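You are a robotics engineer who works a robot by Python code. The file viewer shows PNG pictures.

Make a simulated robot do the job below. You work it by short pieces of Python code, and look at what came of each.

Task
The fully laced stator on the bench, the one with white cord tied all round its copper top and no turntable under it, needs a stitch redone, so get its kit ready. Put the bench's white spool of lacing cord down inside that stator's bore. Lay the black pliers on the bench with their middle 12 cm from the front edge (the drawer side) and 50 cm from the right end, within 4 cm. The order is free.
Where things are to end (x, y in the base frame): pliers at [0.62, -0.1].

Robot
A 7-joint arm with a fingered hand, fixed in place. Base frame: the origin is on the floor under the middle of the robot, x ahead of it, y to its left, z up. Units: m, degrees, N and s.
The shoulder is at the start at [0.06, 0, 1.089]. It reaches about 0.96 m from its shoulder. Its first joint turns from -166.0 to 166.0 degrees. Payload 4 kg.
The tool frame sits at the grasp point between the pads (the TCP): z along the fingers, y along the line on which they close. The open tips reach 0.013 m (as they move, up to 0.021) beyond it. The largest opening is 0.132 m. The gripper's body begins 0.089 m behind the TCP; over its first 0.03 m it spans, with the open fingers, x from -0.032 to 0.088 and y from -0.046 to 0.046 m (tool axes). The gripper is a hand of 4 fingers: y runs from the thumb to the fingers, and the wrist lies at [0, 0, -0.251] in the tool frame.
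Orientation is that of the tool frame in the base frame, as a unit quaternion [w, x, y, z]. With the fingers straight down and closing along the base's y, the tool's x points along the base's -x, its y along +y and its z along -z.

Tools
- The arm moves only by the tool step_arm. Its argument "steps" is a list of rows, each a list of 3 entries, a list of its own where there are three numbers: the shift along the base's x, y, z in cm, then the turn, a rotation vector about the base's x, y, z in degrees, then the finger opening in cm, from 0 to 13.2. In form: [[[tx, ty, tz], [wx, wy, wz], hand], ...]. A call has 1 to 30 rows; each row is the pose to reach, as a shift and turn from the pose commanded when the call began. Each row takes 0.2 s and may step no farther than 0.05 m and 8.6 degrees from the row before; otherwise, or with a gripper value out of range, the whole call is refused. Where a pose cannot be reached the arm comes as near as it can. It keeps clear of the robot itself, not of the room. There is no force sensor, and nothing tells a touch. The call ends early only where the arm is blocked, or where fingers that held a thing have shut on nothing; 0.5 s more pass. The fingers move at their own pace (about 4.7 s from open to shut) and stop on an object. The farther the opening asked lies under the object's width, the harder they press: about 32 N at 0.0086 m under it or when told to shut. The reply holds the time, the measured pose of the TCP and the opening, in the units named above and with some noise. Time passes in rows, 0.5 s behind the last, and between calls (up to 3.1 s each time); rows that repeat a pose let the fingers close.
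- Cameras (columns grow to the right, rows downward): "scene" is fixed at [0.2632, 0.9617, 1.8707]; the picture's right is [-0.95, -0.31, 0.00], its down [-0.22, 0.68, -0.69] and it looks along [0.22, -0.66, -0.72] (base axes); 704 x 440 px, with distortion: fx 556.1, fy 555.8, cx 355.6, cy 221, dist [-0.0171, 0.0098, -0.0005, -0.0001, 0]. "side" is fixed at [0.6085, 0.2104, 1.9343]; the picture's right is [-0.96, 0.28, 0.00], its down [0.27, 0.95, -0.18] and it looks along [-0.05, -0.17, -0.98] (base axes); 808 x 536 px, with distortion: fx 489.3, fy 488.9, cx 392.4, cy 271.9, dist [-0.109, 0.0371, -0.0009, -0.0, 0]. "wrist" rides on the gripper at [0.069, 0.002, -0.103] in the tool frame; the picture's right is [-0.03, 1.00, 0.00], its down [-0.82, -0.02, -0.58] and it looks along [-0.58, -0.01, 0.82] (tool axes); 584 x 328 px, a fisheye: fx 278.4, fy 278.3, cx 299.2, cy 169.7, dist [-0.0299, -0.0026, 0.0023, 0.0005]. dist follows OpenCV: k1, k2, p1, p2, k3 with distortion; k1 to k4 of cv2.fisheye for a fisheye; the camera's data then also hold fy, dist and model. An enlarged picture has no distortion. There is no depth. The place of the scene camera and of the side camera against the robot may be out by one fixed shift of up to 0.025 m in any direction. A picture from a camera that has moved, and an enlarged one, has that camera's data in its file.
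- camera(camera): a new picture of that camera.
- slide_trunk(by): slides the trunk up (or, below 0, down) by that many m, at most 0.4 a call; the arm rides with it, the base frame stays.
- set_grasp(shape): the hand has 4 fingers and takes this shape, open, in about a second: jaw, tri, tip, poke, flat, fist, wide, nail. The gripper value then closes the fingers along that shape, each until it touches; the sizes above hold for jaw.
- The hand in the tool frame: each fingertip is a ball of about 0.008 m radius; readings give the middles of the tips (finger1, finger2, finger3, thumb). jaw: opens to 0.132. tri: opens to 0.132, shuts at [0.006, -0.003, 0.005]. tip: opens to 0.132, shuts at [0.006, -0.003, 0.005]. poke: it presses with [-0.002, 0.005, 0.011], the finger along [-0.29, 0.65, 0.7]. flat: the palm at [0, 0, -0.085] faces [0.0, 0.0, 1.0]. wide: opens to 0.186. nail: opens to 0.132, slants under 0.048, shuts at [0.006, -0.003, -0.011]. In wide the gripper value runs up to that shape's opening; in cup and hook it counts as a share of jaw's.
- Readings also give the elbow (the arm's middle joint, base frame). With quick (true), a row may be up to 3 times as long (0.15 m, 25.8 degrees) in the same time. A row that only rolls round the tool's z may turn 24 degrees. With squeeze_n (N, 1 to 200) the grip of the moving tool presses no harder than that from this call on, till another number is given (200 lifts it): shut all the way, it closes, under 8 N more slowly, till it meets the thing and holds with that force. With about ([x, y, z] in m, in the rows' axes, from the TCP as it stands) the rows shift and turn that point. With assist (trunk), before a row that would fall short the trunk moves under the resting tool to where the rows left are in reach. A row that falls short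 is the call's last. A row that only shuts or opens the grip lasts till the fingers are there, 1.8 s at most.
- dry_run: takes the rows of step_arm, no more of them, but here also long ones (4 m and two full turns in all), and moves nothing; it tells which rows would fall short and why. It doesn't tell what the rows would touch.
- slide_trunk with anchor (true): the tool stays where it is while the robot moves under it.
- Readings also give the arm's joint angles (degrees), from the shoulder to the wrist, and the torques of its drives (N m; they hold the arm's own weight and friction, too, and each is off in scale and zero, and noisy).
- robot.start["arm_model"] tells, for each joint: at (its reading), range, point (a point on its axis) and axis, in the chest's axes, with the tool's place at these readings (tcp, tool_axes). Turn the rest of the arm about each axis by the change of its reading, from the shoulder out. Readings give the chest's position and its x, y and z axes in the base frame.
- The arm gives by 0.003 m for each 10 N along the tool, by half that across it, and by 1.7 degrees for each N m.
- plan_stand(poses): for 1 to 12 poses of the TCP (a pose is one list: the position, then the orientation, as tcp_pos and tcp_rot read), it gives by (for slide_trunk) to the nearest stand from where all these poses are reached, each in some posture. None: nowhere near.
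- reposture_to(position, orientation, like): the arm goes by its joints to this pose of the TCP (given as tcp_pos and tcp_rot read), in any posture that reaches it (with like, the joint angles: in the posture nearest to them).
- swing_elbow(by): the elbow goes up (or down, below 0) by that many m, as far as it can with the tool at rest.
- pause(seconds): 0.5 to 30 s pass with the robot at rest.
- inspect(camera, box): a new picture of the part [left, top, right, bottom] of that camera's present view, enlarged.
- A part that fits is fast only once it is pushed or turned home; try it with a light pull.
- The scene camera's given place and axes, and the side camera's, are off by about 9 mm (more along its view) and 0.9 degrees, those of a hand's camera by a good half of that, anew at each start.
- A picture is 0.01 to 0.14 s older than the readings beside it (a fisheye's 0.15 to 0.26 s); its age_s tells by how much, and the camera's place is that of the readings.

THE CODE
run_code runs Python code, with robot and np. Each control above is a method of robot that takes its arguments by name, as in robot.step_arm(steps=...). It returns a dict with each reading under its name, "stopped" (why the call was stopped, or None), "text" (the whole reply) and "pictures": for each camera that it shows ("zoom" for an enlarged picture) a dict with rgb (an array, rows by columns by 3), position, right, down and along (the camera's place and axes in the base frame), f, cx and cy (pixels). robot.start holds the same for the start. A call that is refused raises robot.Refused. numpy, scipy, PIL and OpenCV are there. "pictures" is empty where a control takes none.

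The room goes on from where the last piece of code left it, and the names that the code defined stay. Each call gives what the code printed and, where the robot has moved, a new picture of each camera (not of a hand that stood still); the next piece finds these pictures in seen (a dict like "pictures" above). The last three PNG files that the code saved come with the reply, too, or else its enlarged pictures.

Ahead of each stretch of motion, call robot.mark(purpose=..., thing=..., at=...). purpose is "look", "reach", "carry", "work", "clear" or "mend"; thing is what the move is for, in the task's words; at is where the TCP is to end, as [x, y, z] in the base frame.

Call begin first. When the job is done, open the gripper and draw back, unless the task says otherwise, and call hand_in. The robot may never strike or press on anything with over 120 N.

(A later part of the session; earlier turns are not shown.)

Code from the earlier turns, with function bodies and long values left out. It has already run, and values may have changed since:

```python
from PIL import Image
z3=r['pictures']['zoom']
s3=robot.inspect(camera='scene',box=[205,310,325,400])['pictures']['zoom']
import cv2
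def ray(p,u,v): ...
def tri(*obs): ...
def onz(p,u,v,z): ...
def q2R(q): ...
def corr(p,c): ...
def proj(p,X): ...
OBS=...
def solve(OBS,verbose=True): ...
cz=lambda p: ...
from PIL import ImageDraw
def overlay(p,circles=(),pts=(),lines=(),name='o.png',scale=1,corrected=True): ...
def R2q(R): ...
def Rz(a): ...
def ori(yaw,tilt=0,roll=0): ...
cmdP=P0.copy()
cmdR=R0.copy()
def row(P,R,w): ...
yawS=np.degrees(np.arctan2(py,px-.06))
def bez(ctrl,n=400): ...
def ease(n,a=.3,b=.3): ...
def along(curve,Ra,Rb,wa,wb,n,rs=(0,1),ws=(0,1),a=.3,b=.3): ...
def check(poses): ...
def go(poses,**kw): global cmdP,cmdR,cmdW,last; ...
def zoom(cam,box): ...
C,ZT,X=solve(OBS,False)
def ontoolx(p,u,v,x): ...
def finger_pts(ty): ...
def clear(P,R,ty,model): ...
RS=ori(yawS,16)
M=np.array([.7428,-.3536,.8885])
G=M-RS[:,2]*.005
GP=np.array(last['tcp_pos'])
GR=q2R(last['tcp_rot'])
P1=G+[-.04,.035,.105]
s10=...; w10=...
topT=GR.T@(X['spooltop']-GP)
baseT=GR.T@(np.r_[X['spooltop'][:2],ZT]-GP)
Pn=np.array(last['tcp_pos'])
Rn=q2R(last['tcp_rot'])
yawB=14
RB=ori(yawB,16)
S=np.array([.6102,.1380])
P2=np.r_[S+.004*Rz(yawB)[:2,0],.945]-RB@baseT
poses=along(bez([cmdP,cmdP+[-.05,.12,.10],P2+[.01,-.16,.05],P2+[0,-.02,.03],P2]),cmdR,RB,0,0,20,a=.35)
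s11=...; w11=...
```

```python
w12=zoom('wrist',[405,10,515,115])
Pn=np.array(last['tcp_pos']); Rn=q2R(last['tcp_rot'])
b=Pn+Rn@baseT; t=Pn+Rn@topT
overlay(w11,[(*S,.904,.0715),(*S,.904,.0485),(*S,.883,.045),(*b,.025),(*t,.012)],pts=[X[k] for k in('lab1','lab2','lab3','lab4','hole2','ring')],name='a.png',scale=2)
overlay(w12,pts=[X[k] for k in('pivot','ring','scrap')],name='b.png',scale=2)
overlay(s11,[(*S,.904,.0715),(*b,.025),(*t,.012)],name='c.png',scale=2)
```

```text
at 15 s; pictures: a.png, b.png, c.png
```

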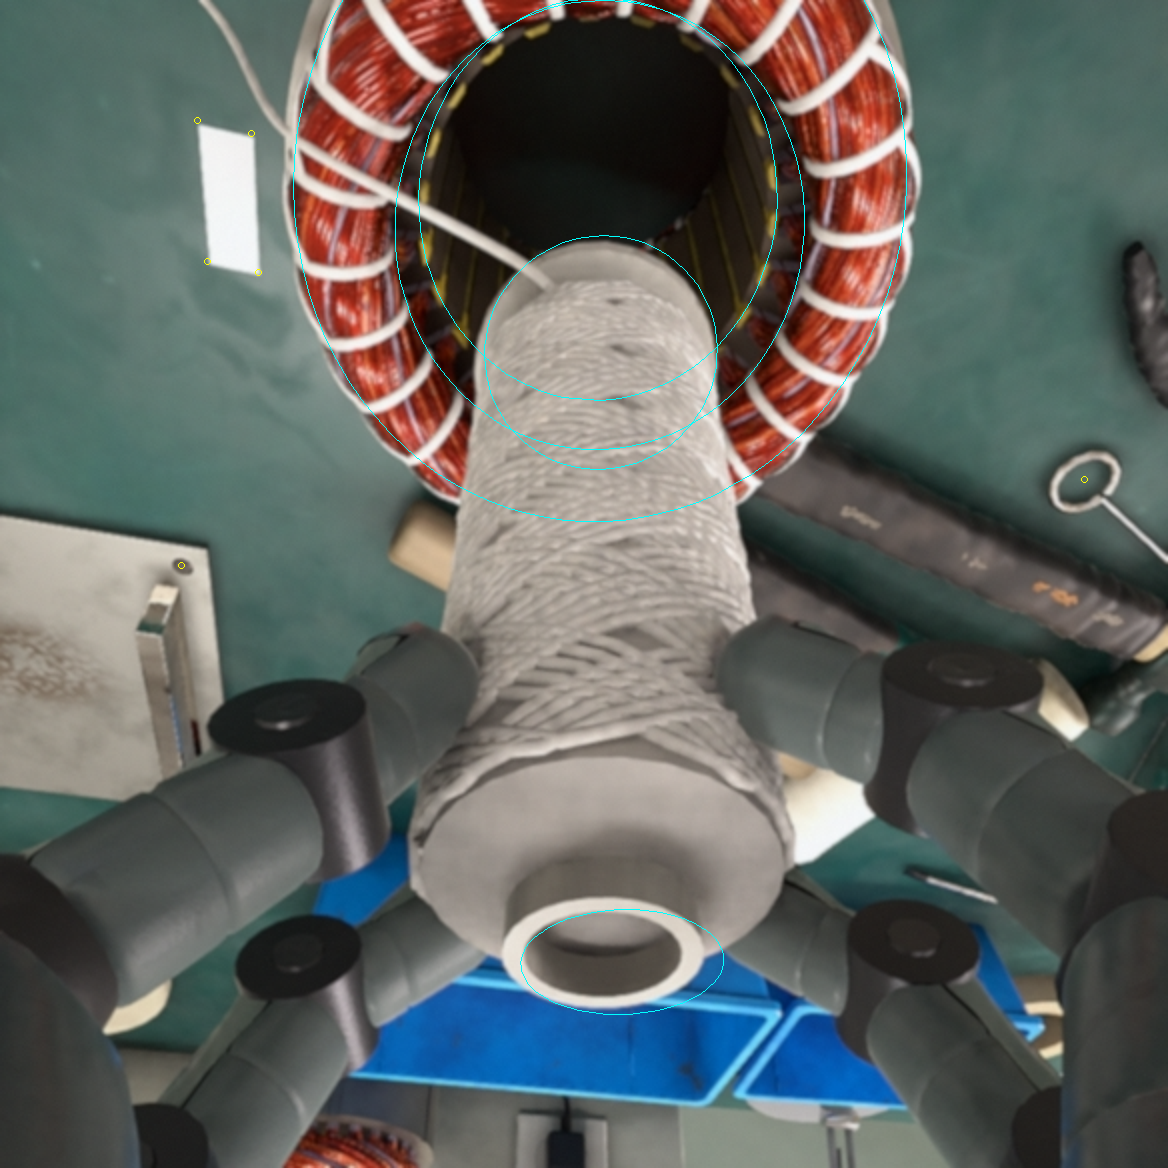

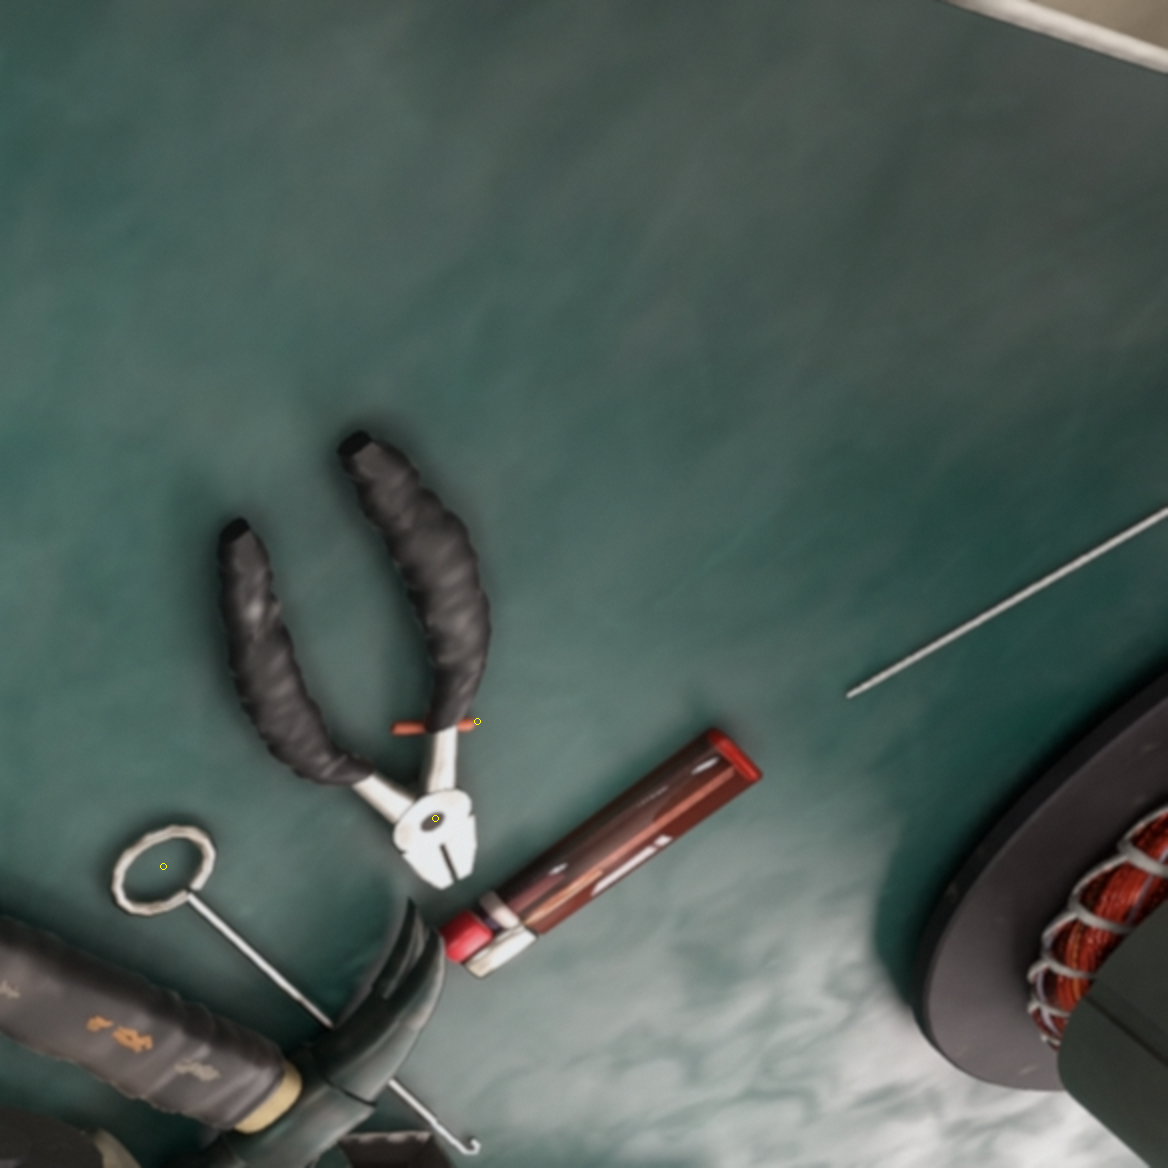

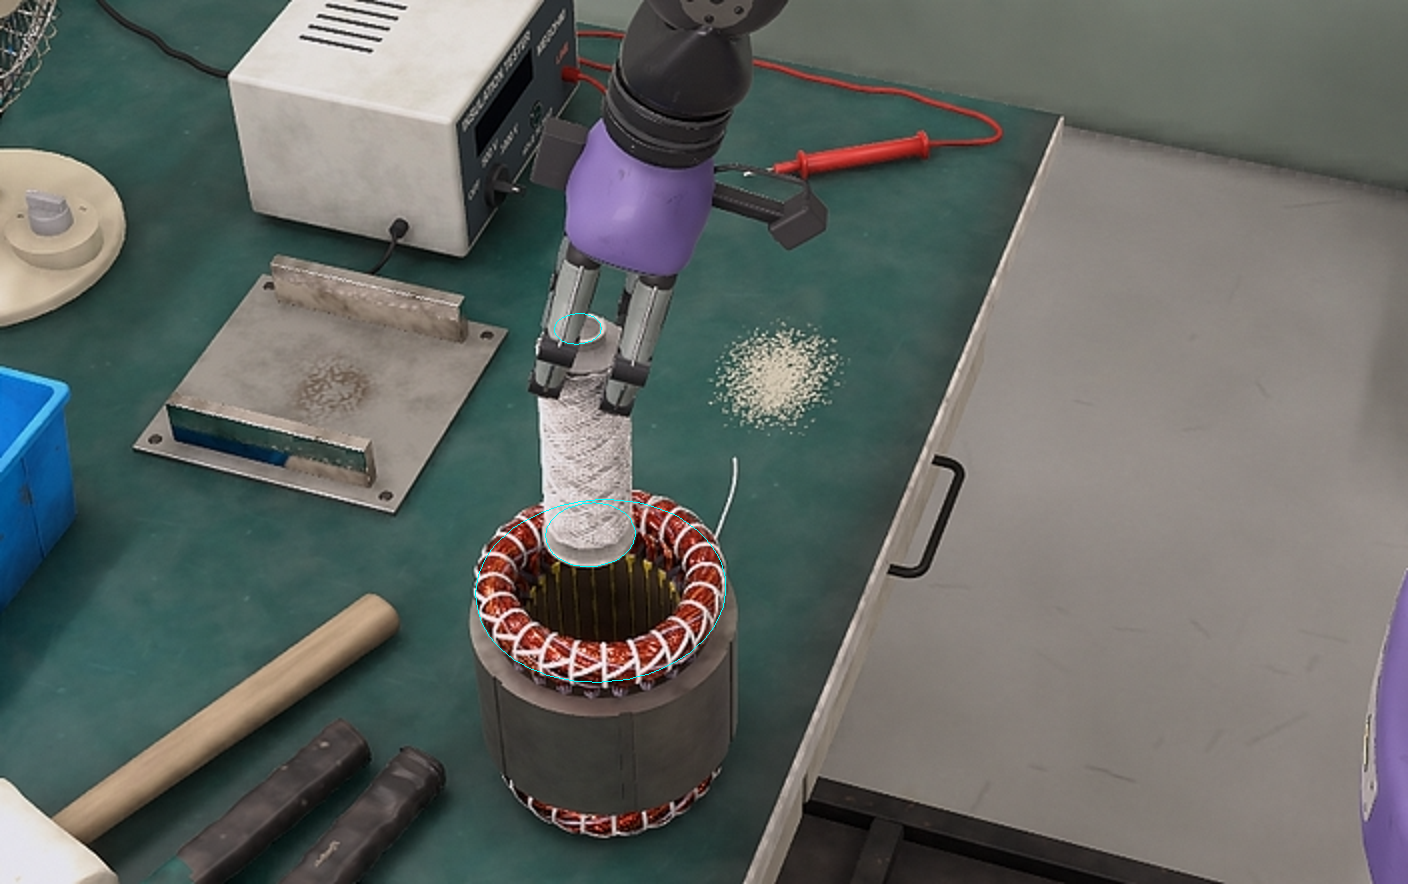

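```python
Pt,Rt=Pn,Rn
print(ontoolx(w11,481,334,.0267),ontoolx(w11,143,355,.0275))
S=np.array([.6107,.1385])
for back in(0,2,3,4):
  for ty in(.0225,.028):
    for model in('torus','box'):
        R=ori(0,16-back); ax=np.array([np.sin(np.radians(back)),0,np.cos(np.radians(back))]); best=None
        for dz in np.arange(0,.04,.001):
            cs=[(clear(np.array([dx,0,.761+dz+.025*np.sin(np.radians(back))])+ax*(.888-.761)-R[:,2]*.005,R,ty,model),dx) for dx in np.arange(-.012,.0121,.001)]
            if max(cs)[0]>0: best=(round(dz,3),round(max(cs)[1],3)); break
        print(back,ty,model,best)
u=Rz(yawB)[:2,0]; RB2=ori(yawB,14)
def tcp_for(dx,dz,R): return np.r_[S+dx*u,ZT+dz]-R@np.array([.0338,.0008,.1275])
P3=tcp_for(.004,.02,RB2); print(P3)
poses=along(bez([cmdP,np.r_[P3[:2],1.0],P3]),cmdR,RB2,0,0,13,rs=(.3,1),b=.45)
if check(poses):
    robot.mark(purpose='carry',thing='white spool of lacing cord',at=tcp_for(.004,.008,RB2).round(4).tolist())
    go(poses)
    s12=zoom('scene',[275,165,385,275]); w13=zoom('wrist',[130,0,470,280])
```

```text
[ 0.0267  0.037  -0.0098] [ 0.0275 -0.0317 -0.0159]
0 0.0225 torus (np.float64(0.003), np.float64(0.011))
0 0.0225 box (np.float64(0.018), np.float64(0.01))
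0 0.028 torus (np.float64(0.012), np.float64(0.01))
0 0.028 box (np.float64(0.024), np.float64(0.007))
2 0.0225 torus (np.float64(0.002), np.float64(0.005))
2 0.0225 box (np.float64(0.016), np.float64(0.005))
2 0.028 torus (np.float64(0.011), np.float64(0.004))
2 0.028 box (np.float64(0.023), np.float64(0.002))
3 0.0225 torus (np.float64(0.002), np.float64(0.002))
3 0.0225 box (np.float64(0.016), np.float64(0.002))
3 0.028 torus (np.float64(0.01), np.float64(0.002))
3 0.028 box (np.float64(0.022), np.float64(0.0))
4 0.0225 torus (np.float64(0.001), np.float64(-0.001))
4 0.0225 box (np.float64(0.015), np.float64(-0.001))
4 0.028 torus (np.float64(0.01), np.float64(-0.001))
4 0.028 box (np.float64(0.022), np.float64(-0.003))
[0.61666772 0.13916343 0.91292906]
13 rows; max step 0.0193 0.34
every row is in reach
fingertips at the last pose, as now bent (base frame): [[0.595, 0.158, 0.904], [0.629, 0.167, 0.913], [0.64, 0.122, 0.913], [0.605, 0.115, 0.904]]
time_s: 17.9
tcp_pos: [0.6171, 0.1391, 0.9136]
tcp_rot: [0.119, -0.119, 0.986, 0.013]
width: 0.0308
shape: jaw
fingertips: [[0.0179, 0.0233, 0.0058], [-0.018, 0.0236, 0.0052], [-0.0174, -0.0223, 0.0052], [0.0191, -0.021, 0.0051]]
joint angles: [-9.1, 37.0, 7.1, 97.4, -8.5, 32.2, -83.0]
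joint torques: [-0.11, -13.43, 0.95, -5.72, -0.04, -0.25, -0.01]
elbow: [0.3078, 0.0451, 1.3604]
joints allow a turn about the tool's z of: [310.0, -130.0]
trunk travel left (down, up): [-0.534, 0.056]
chest position: [-0.0, 0.0001, 1.0894]
chest axes: [[1.0, -0.0002, -0.0002], [0.0002, 1.0, 0.0], [0.0002, 0.0, 1.0]]
stopped None err [ 0.0004 -0.0001  0.0007] [-0.21  0.21 -0.26]
at 18 s; pictures: scene, wrist, side, 059_zoom.png, 060_zoom.png
```

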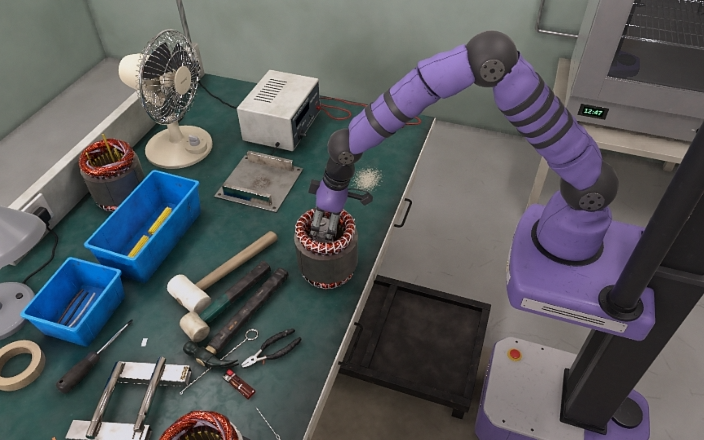

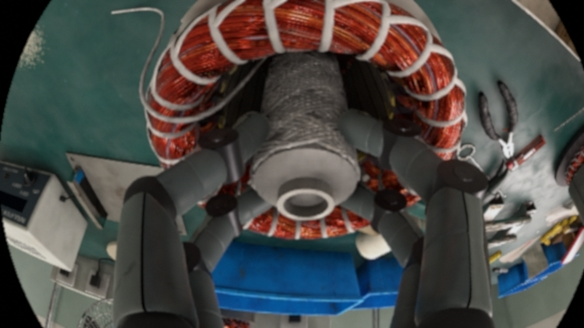

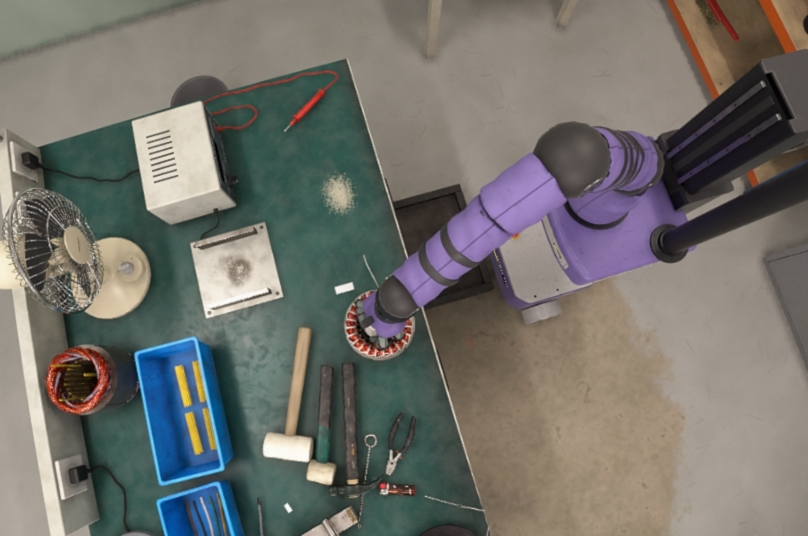

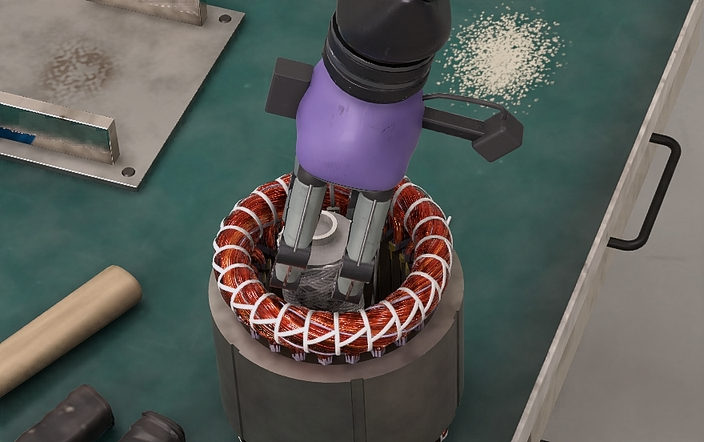

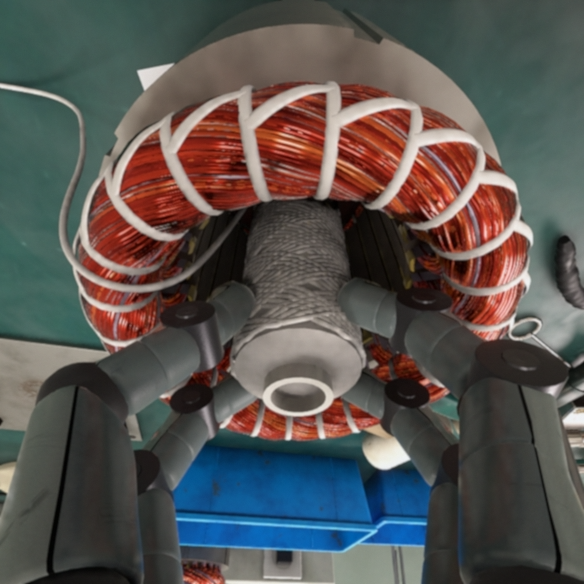

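```python
P4=tcp_for(.004,.007,RB2)+np.r_[-.001*Rz(yawB)[:2,1],0]
poses=along(bez([cmdP,P4]),cmdR,RB2,0,0,4,a=.2,b=.5)
go(poses)
s13=zoom('scene',[285,190,370,270]); w14=zoom('wrist',[130,0,470,280])
```

```text
time_s: 19.3
tcp_pos: [0.6177, 0.1395, 0.9081]
tcp_rot: [0.124, -0.121, 0.985, 0.01]
width: 0.0308
shape: jaw
fingertips: [[0.0179, 0.0233, 0.0058], [-0.018, 0.0236, 0.0052], [-0.0184, -0.0214, 0.0038], [0.0191, -0.021, 0.0051]]
joint angles: [-9.8, 37.5, 6.4, 98.3, -9.3, 30.3, -82.2]
joint torques: [1.38, -9.16, -2.11, -2.61, -0.22, 0.55, 0.06]
elbow: [0.3104, 0.0461, 1.3587]
joints allow a turn about the tool's z of: [310.0, -130.0]
trunk travel left (down, up): [-0.534, 0.056]
chest position: [-0.0001, 0.0008, 1.0885]
chest axes: [[1.0, -0.0002, 0.0006], [0.0002, 1.0, -0.0002], [-0.0006, 0.0002, 1.0]]
stopped None err [0.0008 0.0013 0.0082] [-0.51 -0.41 -0.07]
at 19 s; pictures: scene, wrist, side, 063_zoom.png, 064_zoom.png
```

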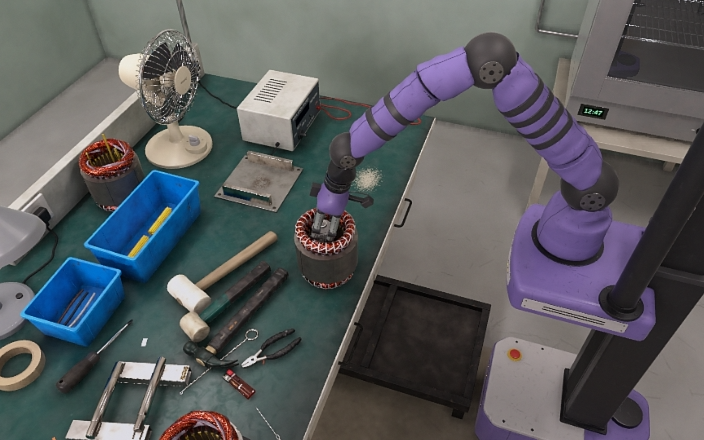

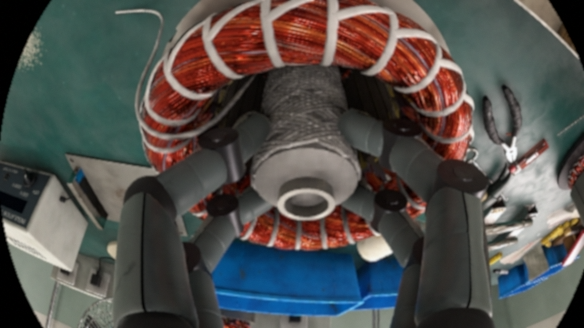

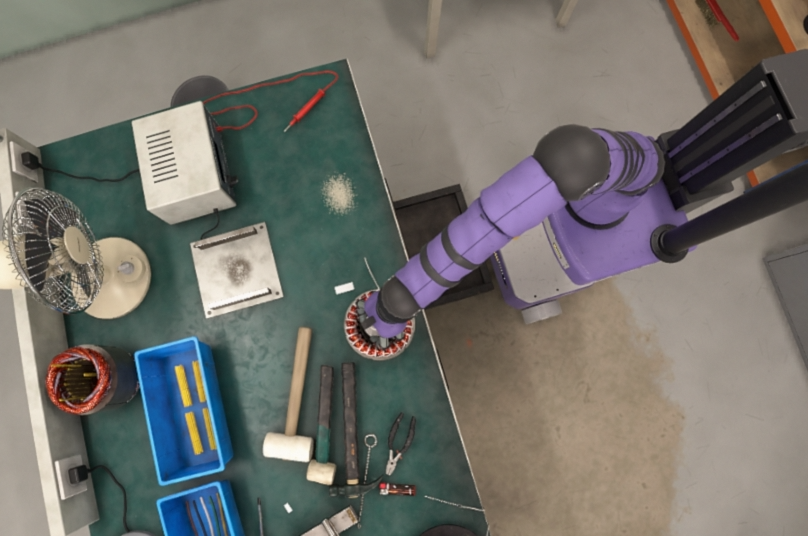

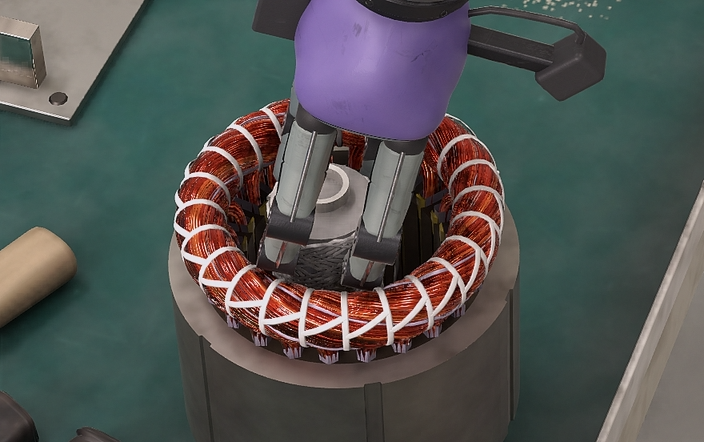

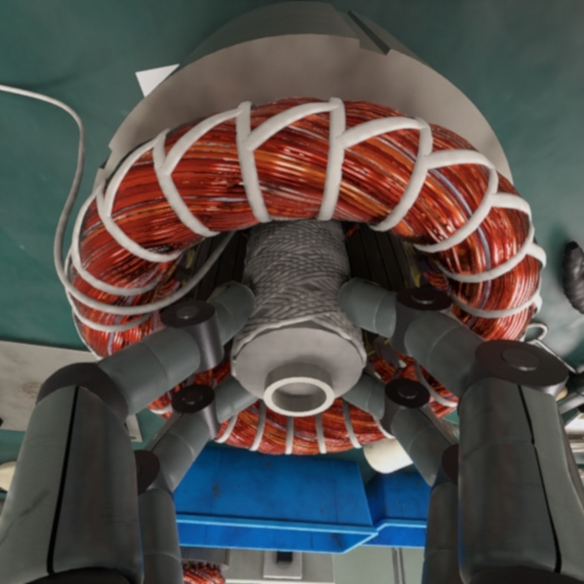

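```python
P5=np.array([.6167,.1393,.9115])
robot.mark(purpose='clear',thing='white spool of lacing cord',at=P5.tolist())
go([(P5-[0,0,.002],RB2,0),(P5,RB2,3.0),(P5,RB2,3.9)])
s14=zoom('scene',[285,190,370,270]); w15=zoom('wrist',[130,0,470,280])
```

```text
time_s: 20.8
tcp_pos: [0.6172, 0.139, 0.9128]
tcp_rot: [0.12, -0.12, 0.985, 0.013]
width: 0.0389
shape: jaw
fingertips: [[0.0181, 0.0266, 0.0053], [-0.0177, 0.0278, 0.005], [-0.0182, -0.0264, 0.0048], [0.0188, -0.0272, 0.0053]]
joint angles: [-9.0, 37.1, 7.2, 97.7, -8.7, 31.9, -82.8]
joint torques: [-0.57, -12.73, 0.99, -5.42, -0.02, -0.2, -0.03]
elbow: [0.3083, 0.0415, 1.3615]
joints allow a turn about the tool's z of: [310.0, -130.0]
trunk travel left (down, up): [-0.534, 0.056]
chest position: [-0.0004, -0.001, 1.0887]
chest axes: [[1.0, -0.0002, -0.0002], [0.0002, 1.0, -0.0001], [0.0002, 0.0001, 1.0]]
stopped None err [ 0.0005 -0.0003  0.0013] [-0.21  0.08 -0.13]
at 21 s; pictures: scene, wrist, side, 067_zoom.png, 068_zoom.png
```

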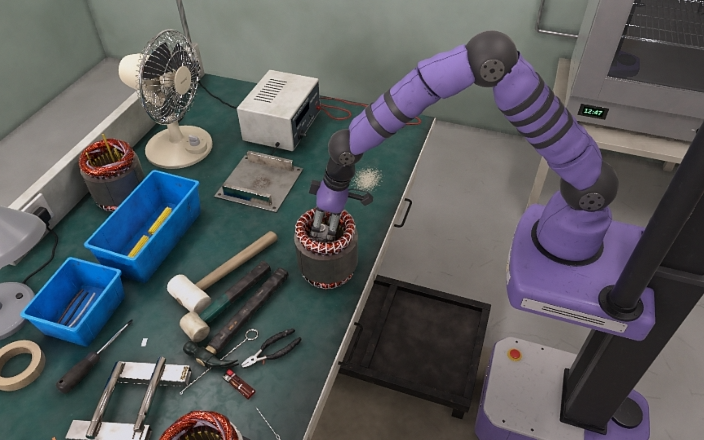

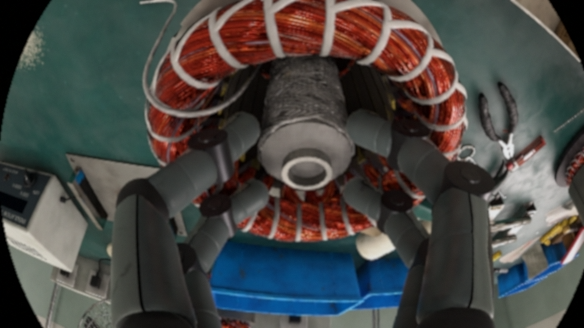

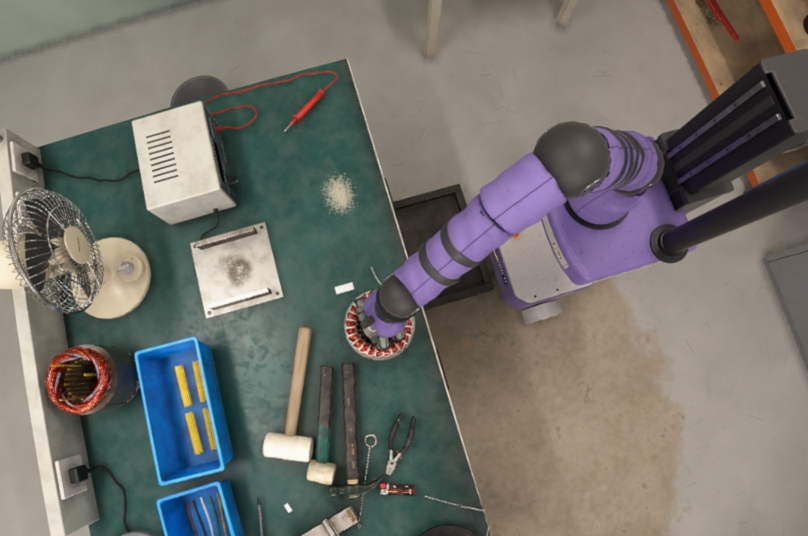

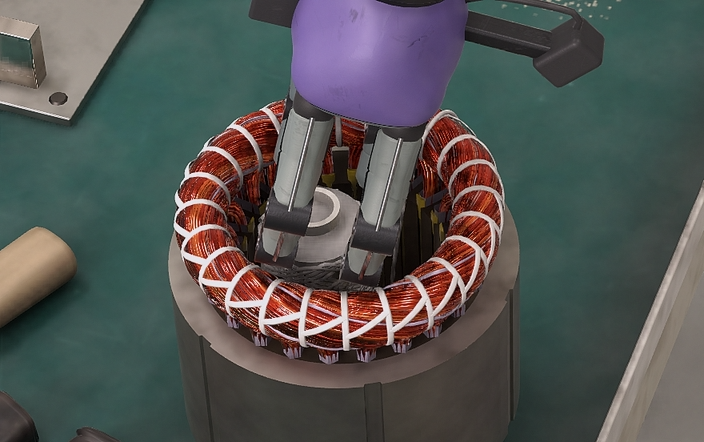

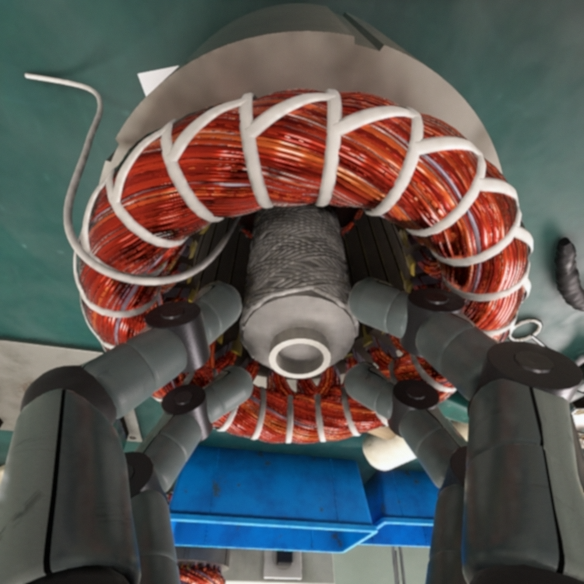

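```python
OBS['pivot'].append((w12,216.5,410.5)); OBS['ring']+=[(w12,81.5,435),(w11,542.5,241)]; OBS['needle'].append((w12,424,348))
OBS['lab1'].append((w11,104,131.5)); OBS['lab2'].append((w11,99.5,62.5)); OBS['lab3'].append((w11,126.5,68)); OBS['lab4'].append((w11,130,137)); OBS['hole2'].append((w11,91,283))
C,ZT,X=solve(OBS,False); print(ZT,X['pivot'],X['ring'],X['corner'])
print('spool top now',tri((cz(w15),299,356),(cz(s14),312,207)))
h1=tri((cz(z3),413,99),(cz(s3),496,98),(cz(w12),117,265)); h2=tri((cz(z3),463,116),(cz(s3),525,138),(cz(w12),177,222)); tp=tri((cz(z3),353,375),(cz(s3),241,277),(cz(w12),228,440))
print(h1,h2,tp)
hm=(h1[0]+h2[0])/2; ax=(tp[0]-hm)[:2]; Lp=np.linalg.norm(ax); ax/=Lp; yawP=np.degrees(np.arctan2(ax[1],ax[0])); nrm=np.array([-ax[1],ax[0]]); mid=(hm+tp[0])[:2]/2
print(Lp,yawP,mid)
def ortho(p,c,a,z,half=.11,res=.00025,name='o.png',marks=()):
    n=int(2*half/res); g=(np.arange(n)-n/2)*res; A,B=np.meshgrid(g,-g); b=np.array([-a[1],a[0]])
    W=np.stack([c[0]+A*a[0]+B*b[0],c[1]+A*a[1]+B*b[1],z+0*A],-1); q=cz(p); d=W-q['position']
    U=q['cx']+q['f']*(d@q['right'])/(d@q['along']); V=q['cy']+q['f']*(d@q['down'])/(d@q['along'])
    im=Image.fromarray(cv2.remap(p['rgb'],U.astype('f'),V.astype('f'),cv2.INTER_CUBIC)); dr=ImageDraw.Draw(im,'RGBA')
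    for k in range(-10,11):
        x=n/2+k*.01/res; col=(255,255,0,160) if k==0 else (255,255,255,45); dr.line([x,0,x,n],fill=col); dr.line([0,x,n,x],fill=col); dr.text((x+2,2),str(k)); dr.text((2,x+2),str(-k))
    for (x,y,r) in marks: dr.ellipse([n/2+(x-r)/res,n/2-(y+r)/res,n/2+(x+r)/res,n/2-(y-r)/res],outline=(0,255,255,255))
    im.save(name)
ortho(z3,mid,ax,.768,marks=[(-.012+sx_*.018,sy_*.046,.008) for sx_ in(1,-1) for sy_ in(1,-1)])
```

```text
0.760690837298593 [0.67389814 0.44977387 0.77186483] [0.70775816 0.38700726 0.76327696] [ 0.49962731 -0.59866132  0.76055561]
spool top now (array([0.6241, 0.141 , 0.9098]), [0.0, 0.0])
(array([0.6176, 0.3453, 0.7665]), [0.0002, 0.0002, 0.0001]) (array([0.5947, 0.3616, 0.7671]), [0.0006, 0.0007, 0.0002]) (array([0.689 , 0.4724, 0.7704]), [0.0003, 0.0004, 0.0006])
0.14495939086516607 55.14235887346836 [0.647575 0.412925]
at 21 s; pictures: o.png
```

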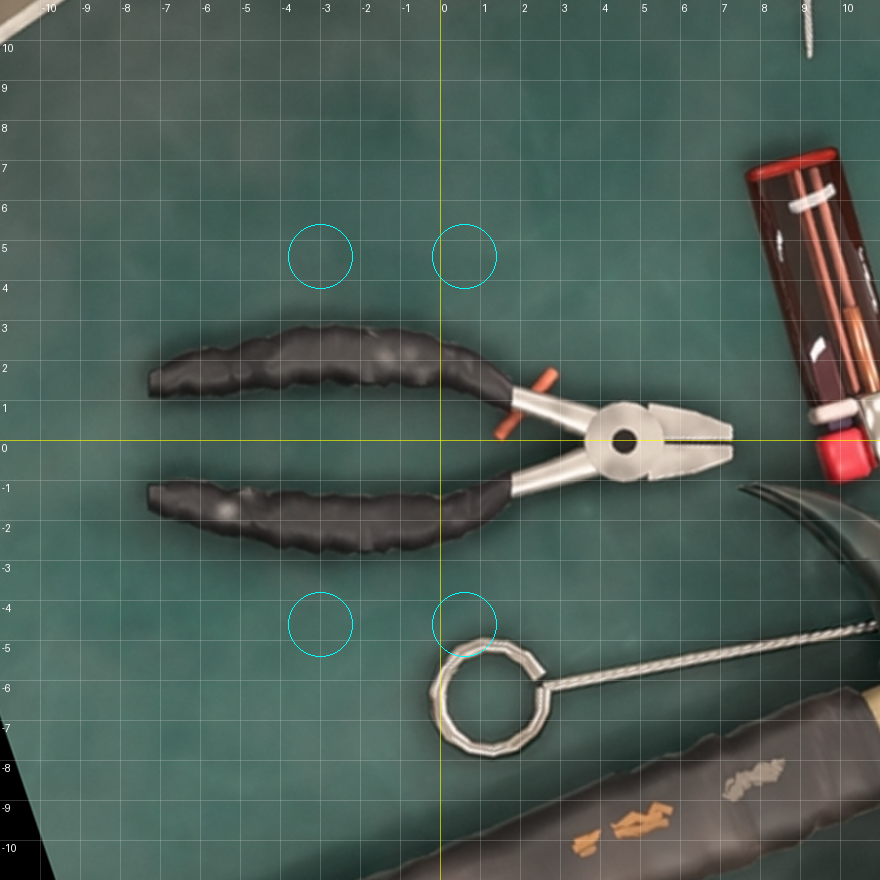

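```python
RP=ori(yawP,0); GPl=np.r_[mid-.019*ax,ZT+.0138]; print(GPl)
pre=GPl+[0,0,.045]
curve=np.vstack([bez([cmdP,cmdP+[0,0,.03]],30)[:-1],bez([cmdP+[0,0,.03],cmdP+[0,0,.09],pre+[0,-.01,.22],pre])])
poses=along(curve,cmdR,RP,3.9,7.2,18,rs=(.1,.85),ws=(.1,.6),a=.35,b=.35)
print(np.array([p[0] for p in poses]).round(3))
if check(poses):
    robot.mark(purpose='reach',thing='black pliers',at=GPl.round(4).tolist())
    go(poses)
    w16=zoom('wrist',[150,0,450,260]); z16=zoom('side',[320,255,440,375])
    ortho(w16,mid,ax,.768,marks=[(-.019+a*.018,b*.044,.008) for a in(1,-1) for b in(1,-1)])
    Image.fromarray(z16['rgb']).save('a.png'); overlay(w16,pts=[X['pivot'],X['ring'],X['scrap'],h1[0],h2[0]],name='b.png',scale=2)
```

```text
[0.63671575 0.39733408 0.77449084]
[[0.617 0.139 0.916]
 [0.617 0.139 0.926]
 [0.617 0.139 0.941]
 [0.617 0.147 0.959]
 [0.619 0.166 0.973]
 [0.621 0.194 0.983]
 [0.624 0.227 0.988]
 [0.626 0.26  0.986]
 [0.629 0.292 0.978]
 [0.631 0.323 0.964]
 [0.633 0.349 0.944]
 [0.635 0.37  0.918]
 [0.636 0.383 0.892]
 [0.636 0.39  0.868]
 [0.637 0.394 0.849]
 [0.637 0.396 0.834]
 [0.637 0.397 0.824]
 [0.637 0.397 0.819]]
18 rows; max step 0.0334 4.75
every row is in reach
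fingertips at the last pose, as now bent (base frame): [[0.604, 0.398, 0.815], [0.625, 0.428, 0.815], [0.669, 0.397, 0.815], [0.648, 0.366, 0.815]]
time_s: 25.4
tcp_pos: [0.6371, 0.3982, 0.821]
tcp_rot: [0.0, -0.462, 0.887, -0.002]
width: 0.0702
shape: jaw
fingertips: [[0.0171, 0.0429, 0.0049], [-0.0184, 0.0428, 0.0055], [-0.0184, -0.0433, 0.0051], [0.0193, -0.0429, 0.0045]]
joint angles: [-31.3, 80.5, 17.0, 24.1, -17.3, 76.4, -106.6]
joint torques: [-0.13, -17.96, 1.07, -6.09, -0.04, 0.05, -0.08]
elbow: [0.3728, 0.2026, 1.1142]
joints allow a turn about the tool's z of: [290.0, -70.0]
trunk travel left (down, up): [-0.534, 0.056]
chest position: [-0.0003, -0.0009, 1.0887]
chest axes: [[1.0, -0.0002, -0.0003], [0.0002, 1.0, -0.0002], [0.0003, 0.0002, 1.0]]
stopped None err [0.0004 0.0009 0.0015] [-0.2  -0.11 -0.12]
at 25 s; pictures: scene, wrist, side, o.png, a.png, b.png
```

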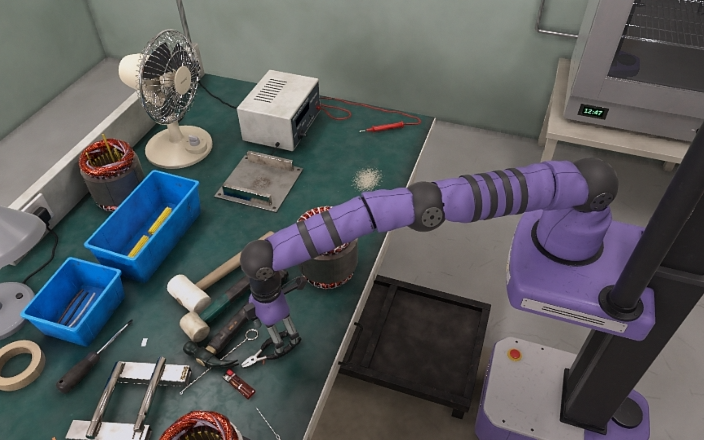

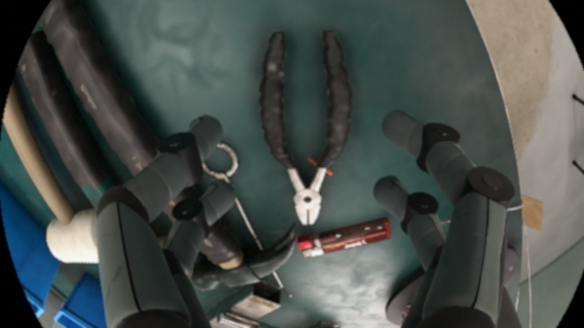

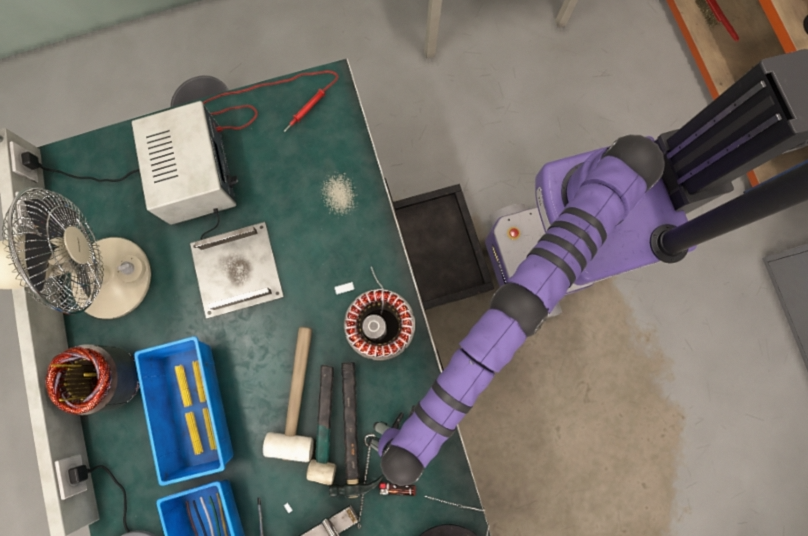

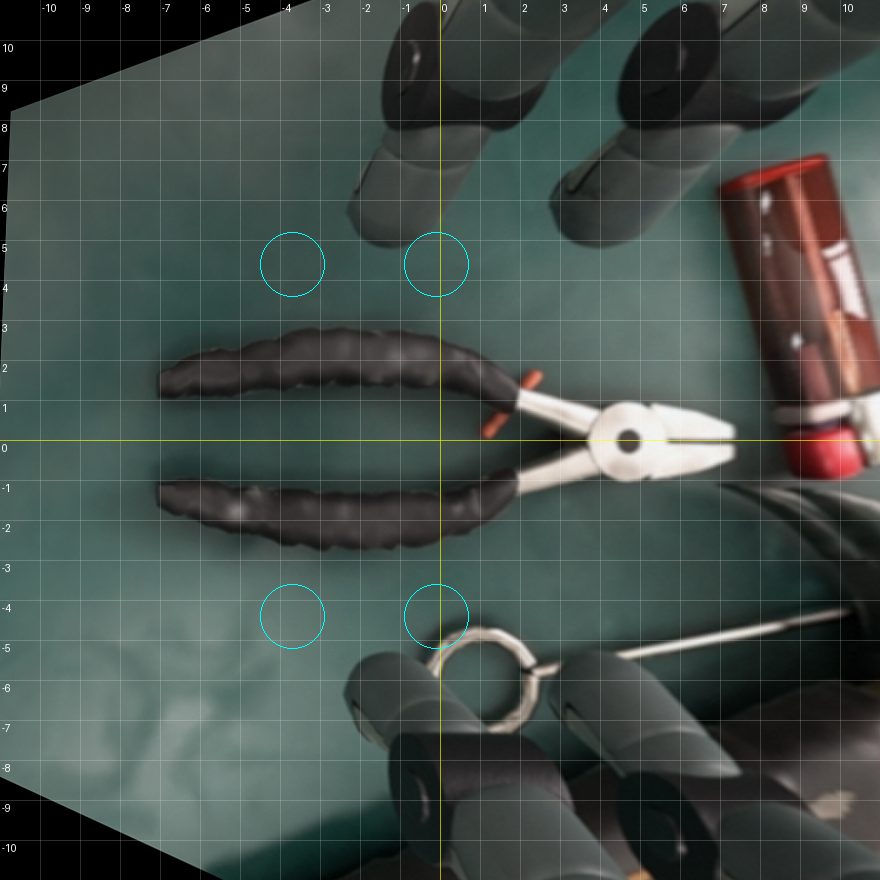

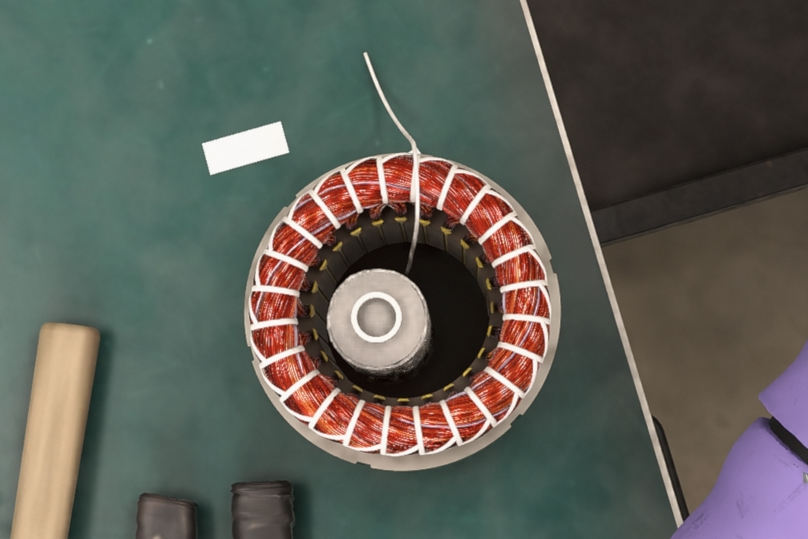

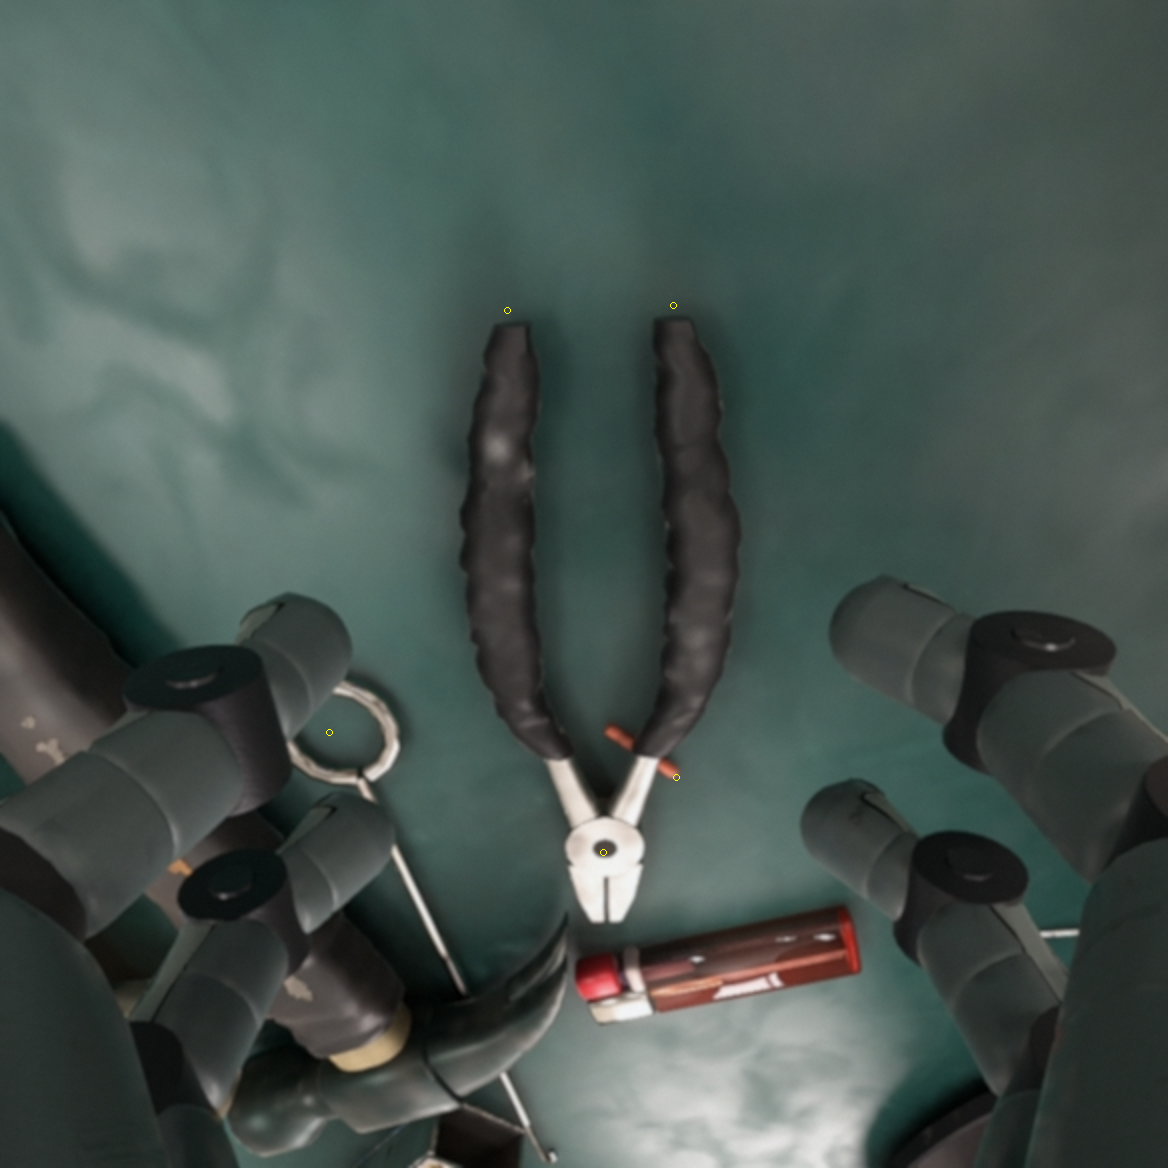

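```python
GPl=np.r_[mid-.019*ax,.7727]
poses=along(bez([cmdP,GPl]),cmdR,RP,7.2,7.2,5,b=.5)+[(GPl,RP,0)]
if check(poses):
    robot.mark(purpose='reach',thing='black pliers',at=GPl.round(4).tolist())
    go(poses,squeeze_n=18)
    w17=zoom('wrist',[150,0,450,260]); s17=zoom('scene',[225,300,325,390])
```

```text
6 rows; max step 0.0142 0.0
every row is in reach
fingertips at the last pose, as now bent (base frame): [[0.591, 0.407, 0.768], [0.612, 0.437, 0.768], [0.682, 0.388, 0.768], [0.661, 0.357, 0.768]]
time_s: 28.7
tcp_pos: [0.6381, 0.3965, 0.7739]
tcp_rot: [0.001, -0.462, 0.887, -0.001]
width: 0.0475
shape: jaw
fingertips: [[0.0182, 0.0351, 0.0048], [-0.0174, 0.0331, 0.0051], [-0.0181, -0.0284, 0.0049], [0.0185, -0.0295, 0.0049]]
joint angles: [-32.2, 87.6, 16.8, 16.7, -17.3, 76.3, -107.9]
joint torques: [-0.77, -16.58, 1.14, -5.87, 0.03, 0.34, -0.06]
elbow: [0.3695, 0.2081, 1.0668]
joints allow a turn about the tool's z of: [280.0, -60.0]
trunk travel left (down, up): [-0.534, 0.056]
chest position: [-0.0003, -0.001, 1.0887]
chest axes: [[1.0, -0.0002, -0.0002], [0.0002, 1.0, -0.0001], [0.0002, 0.0001, 1.0]]
stopped None err [ 0.0014 -0.0008  0.0012] [-0.05 -0.15 -0.12]
at 29 s; pictures: scene, wrist, side, 077_zoom.png, 078_zoom.png
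```

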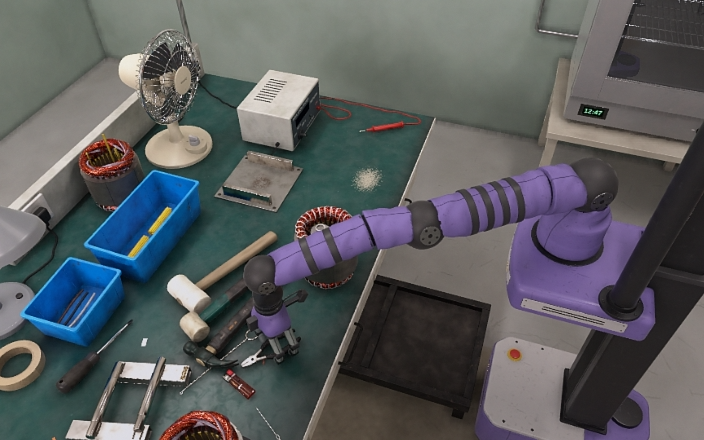

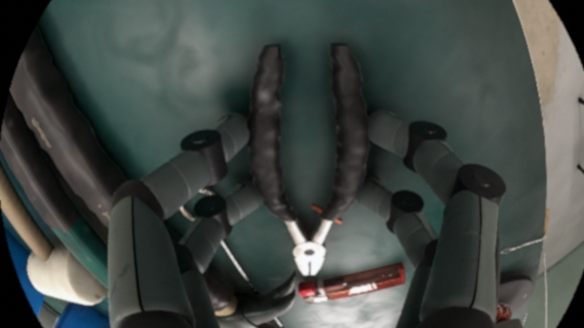

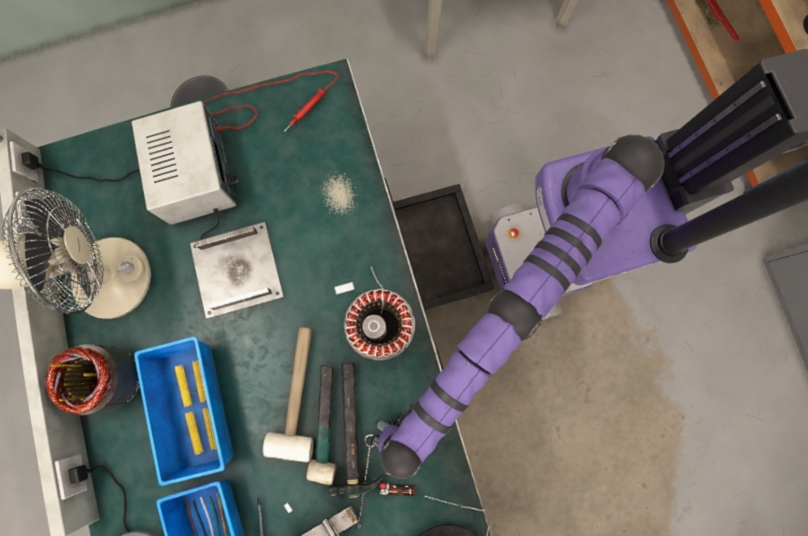

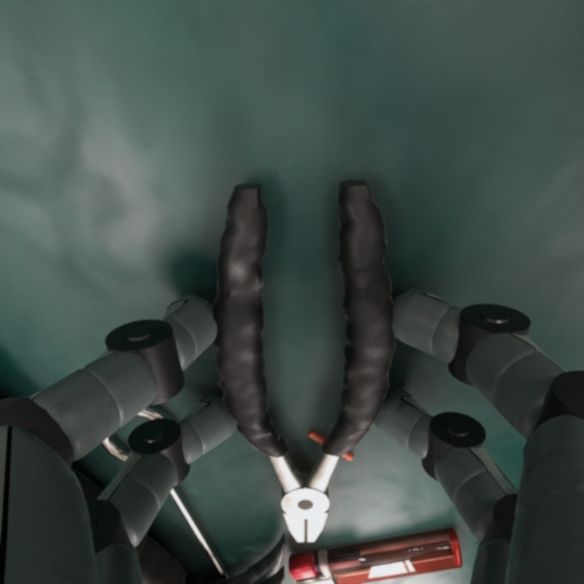

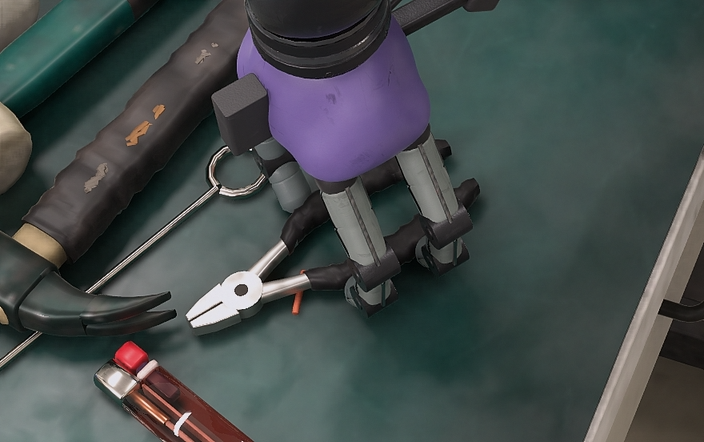

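```python
yawT=45; RT=ori(yawT,0); axT=Rz(yawT)[:2,0]
T=np.r_[np.array([.62,-.10])-.019*axT-.002*Rz(yawT)[:2,1],.7733]
poses=along(bez([cmdP,cmdP+[0,0,.025],cmdP+[-.002,-.003,.05]]),cmdR,RP,0,0,5,a=.5,b=.2)
robot.mark(purpose='carry',thing='black pliers',at=T.round(4).tolist())
go(poses)
w18=zoom('wrist',[150,0,450,260]); s18=zoom('scene',[225,290,325,380])
```

```text
time_s: 30.2
tcp_pos: [0.6367, 0.3944, 0.8223]
tcp_rot: [0.0, -0.462, 0.887, -0.002]
width: 0.0474
shape: jaw
fingertips: [[0.0182, 0.0351, 0.0048], [-0.0174, 0.0331, 0.0051], [-0.0181, -0.0284, 0.0049], [0.0185, -0.0295, 0.0049]]
joint angles: [-30.7, 78.7, 16.8, 27.5, -17.1, 74.8, -106.3]
joint torques: [-0.75, -18.15, 1.79, -7.08, -0.03, 0.22, -0.08]
elbow: [0.372, 0.1983, 1.1271]
joints allow a turn about the tool's z of: [290.0, -70.0]
trunk travel left (down, up): [-0.534, 0.056]
chest position: [-0.0002, -0.0008, 1.0887]
chest axes: [[1.0, -0.0002, -0.0004], [0.0002, 1.0, -0.0003], [0.0004, 0.0003, 1.0]]
stopped None err [ 0.002   0.0001 -0.0004] [-0.2  -0.11 -0.12]
at 30 s; pictures: scene, wrist, side, 081_zoom.png, 082_zoom.png
```

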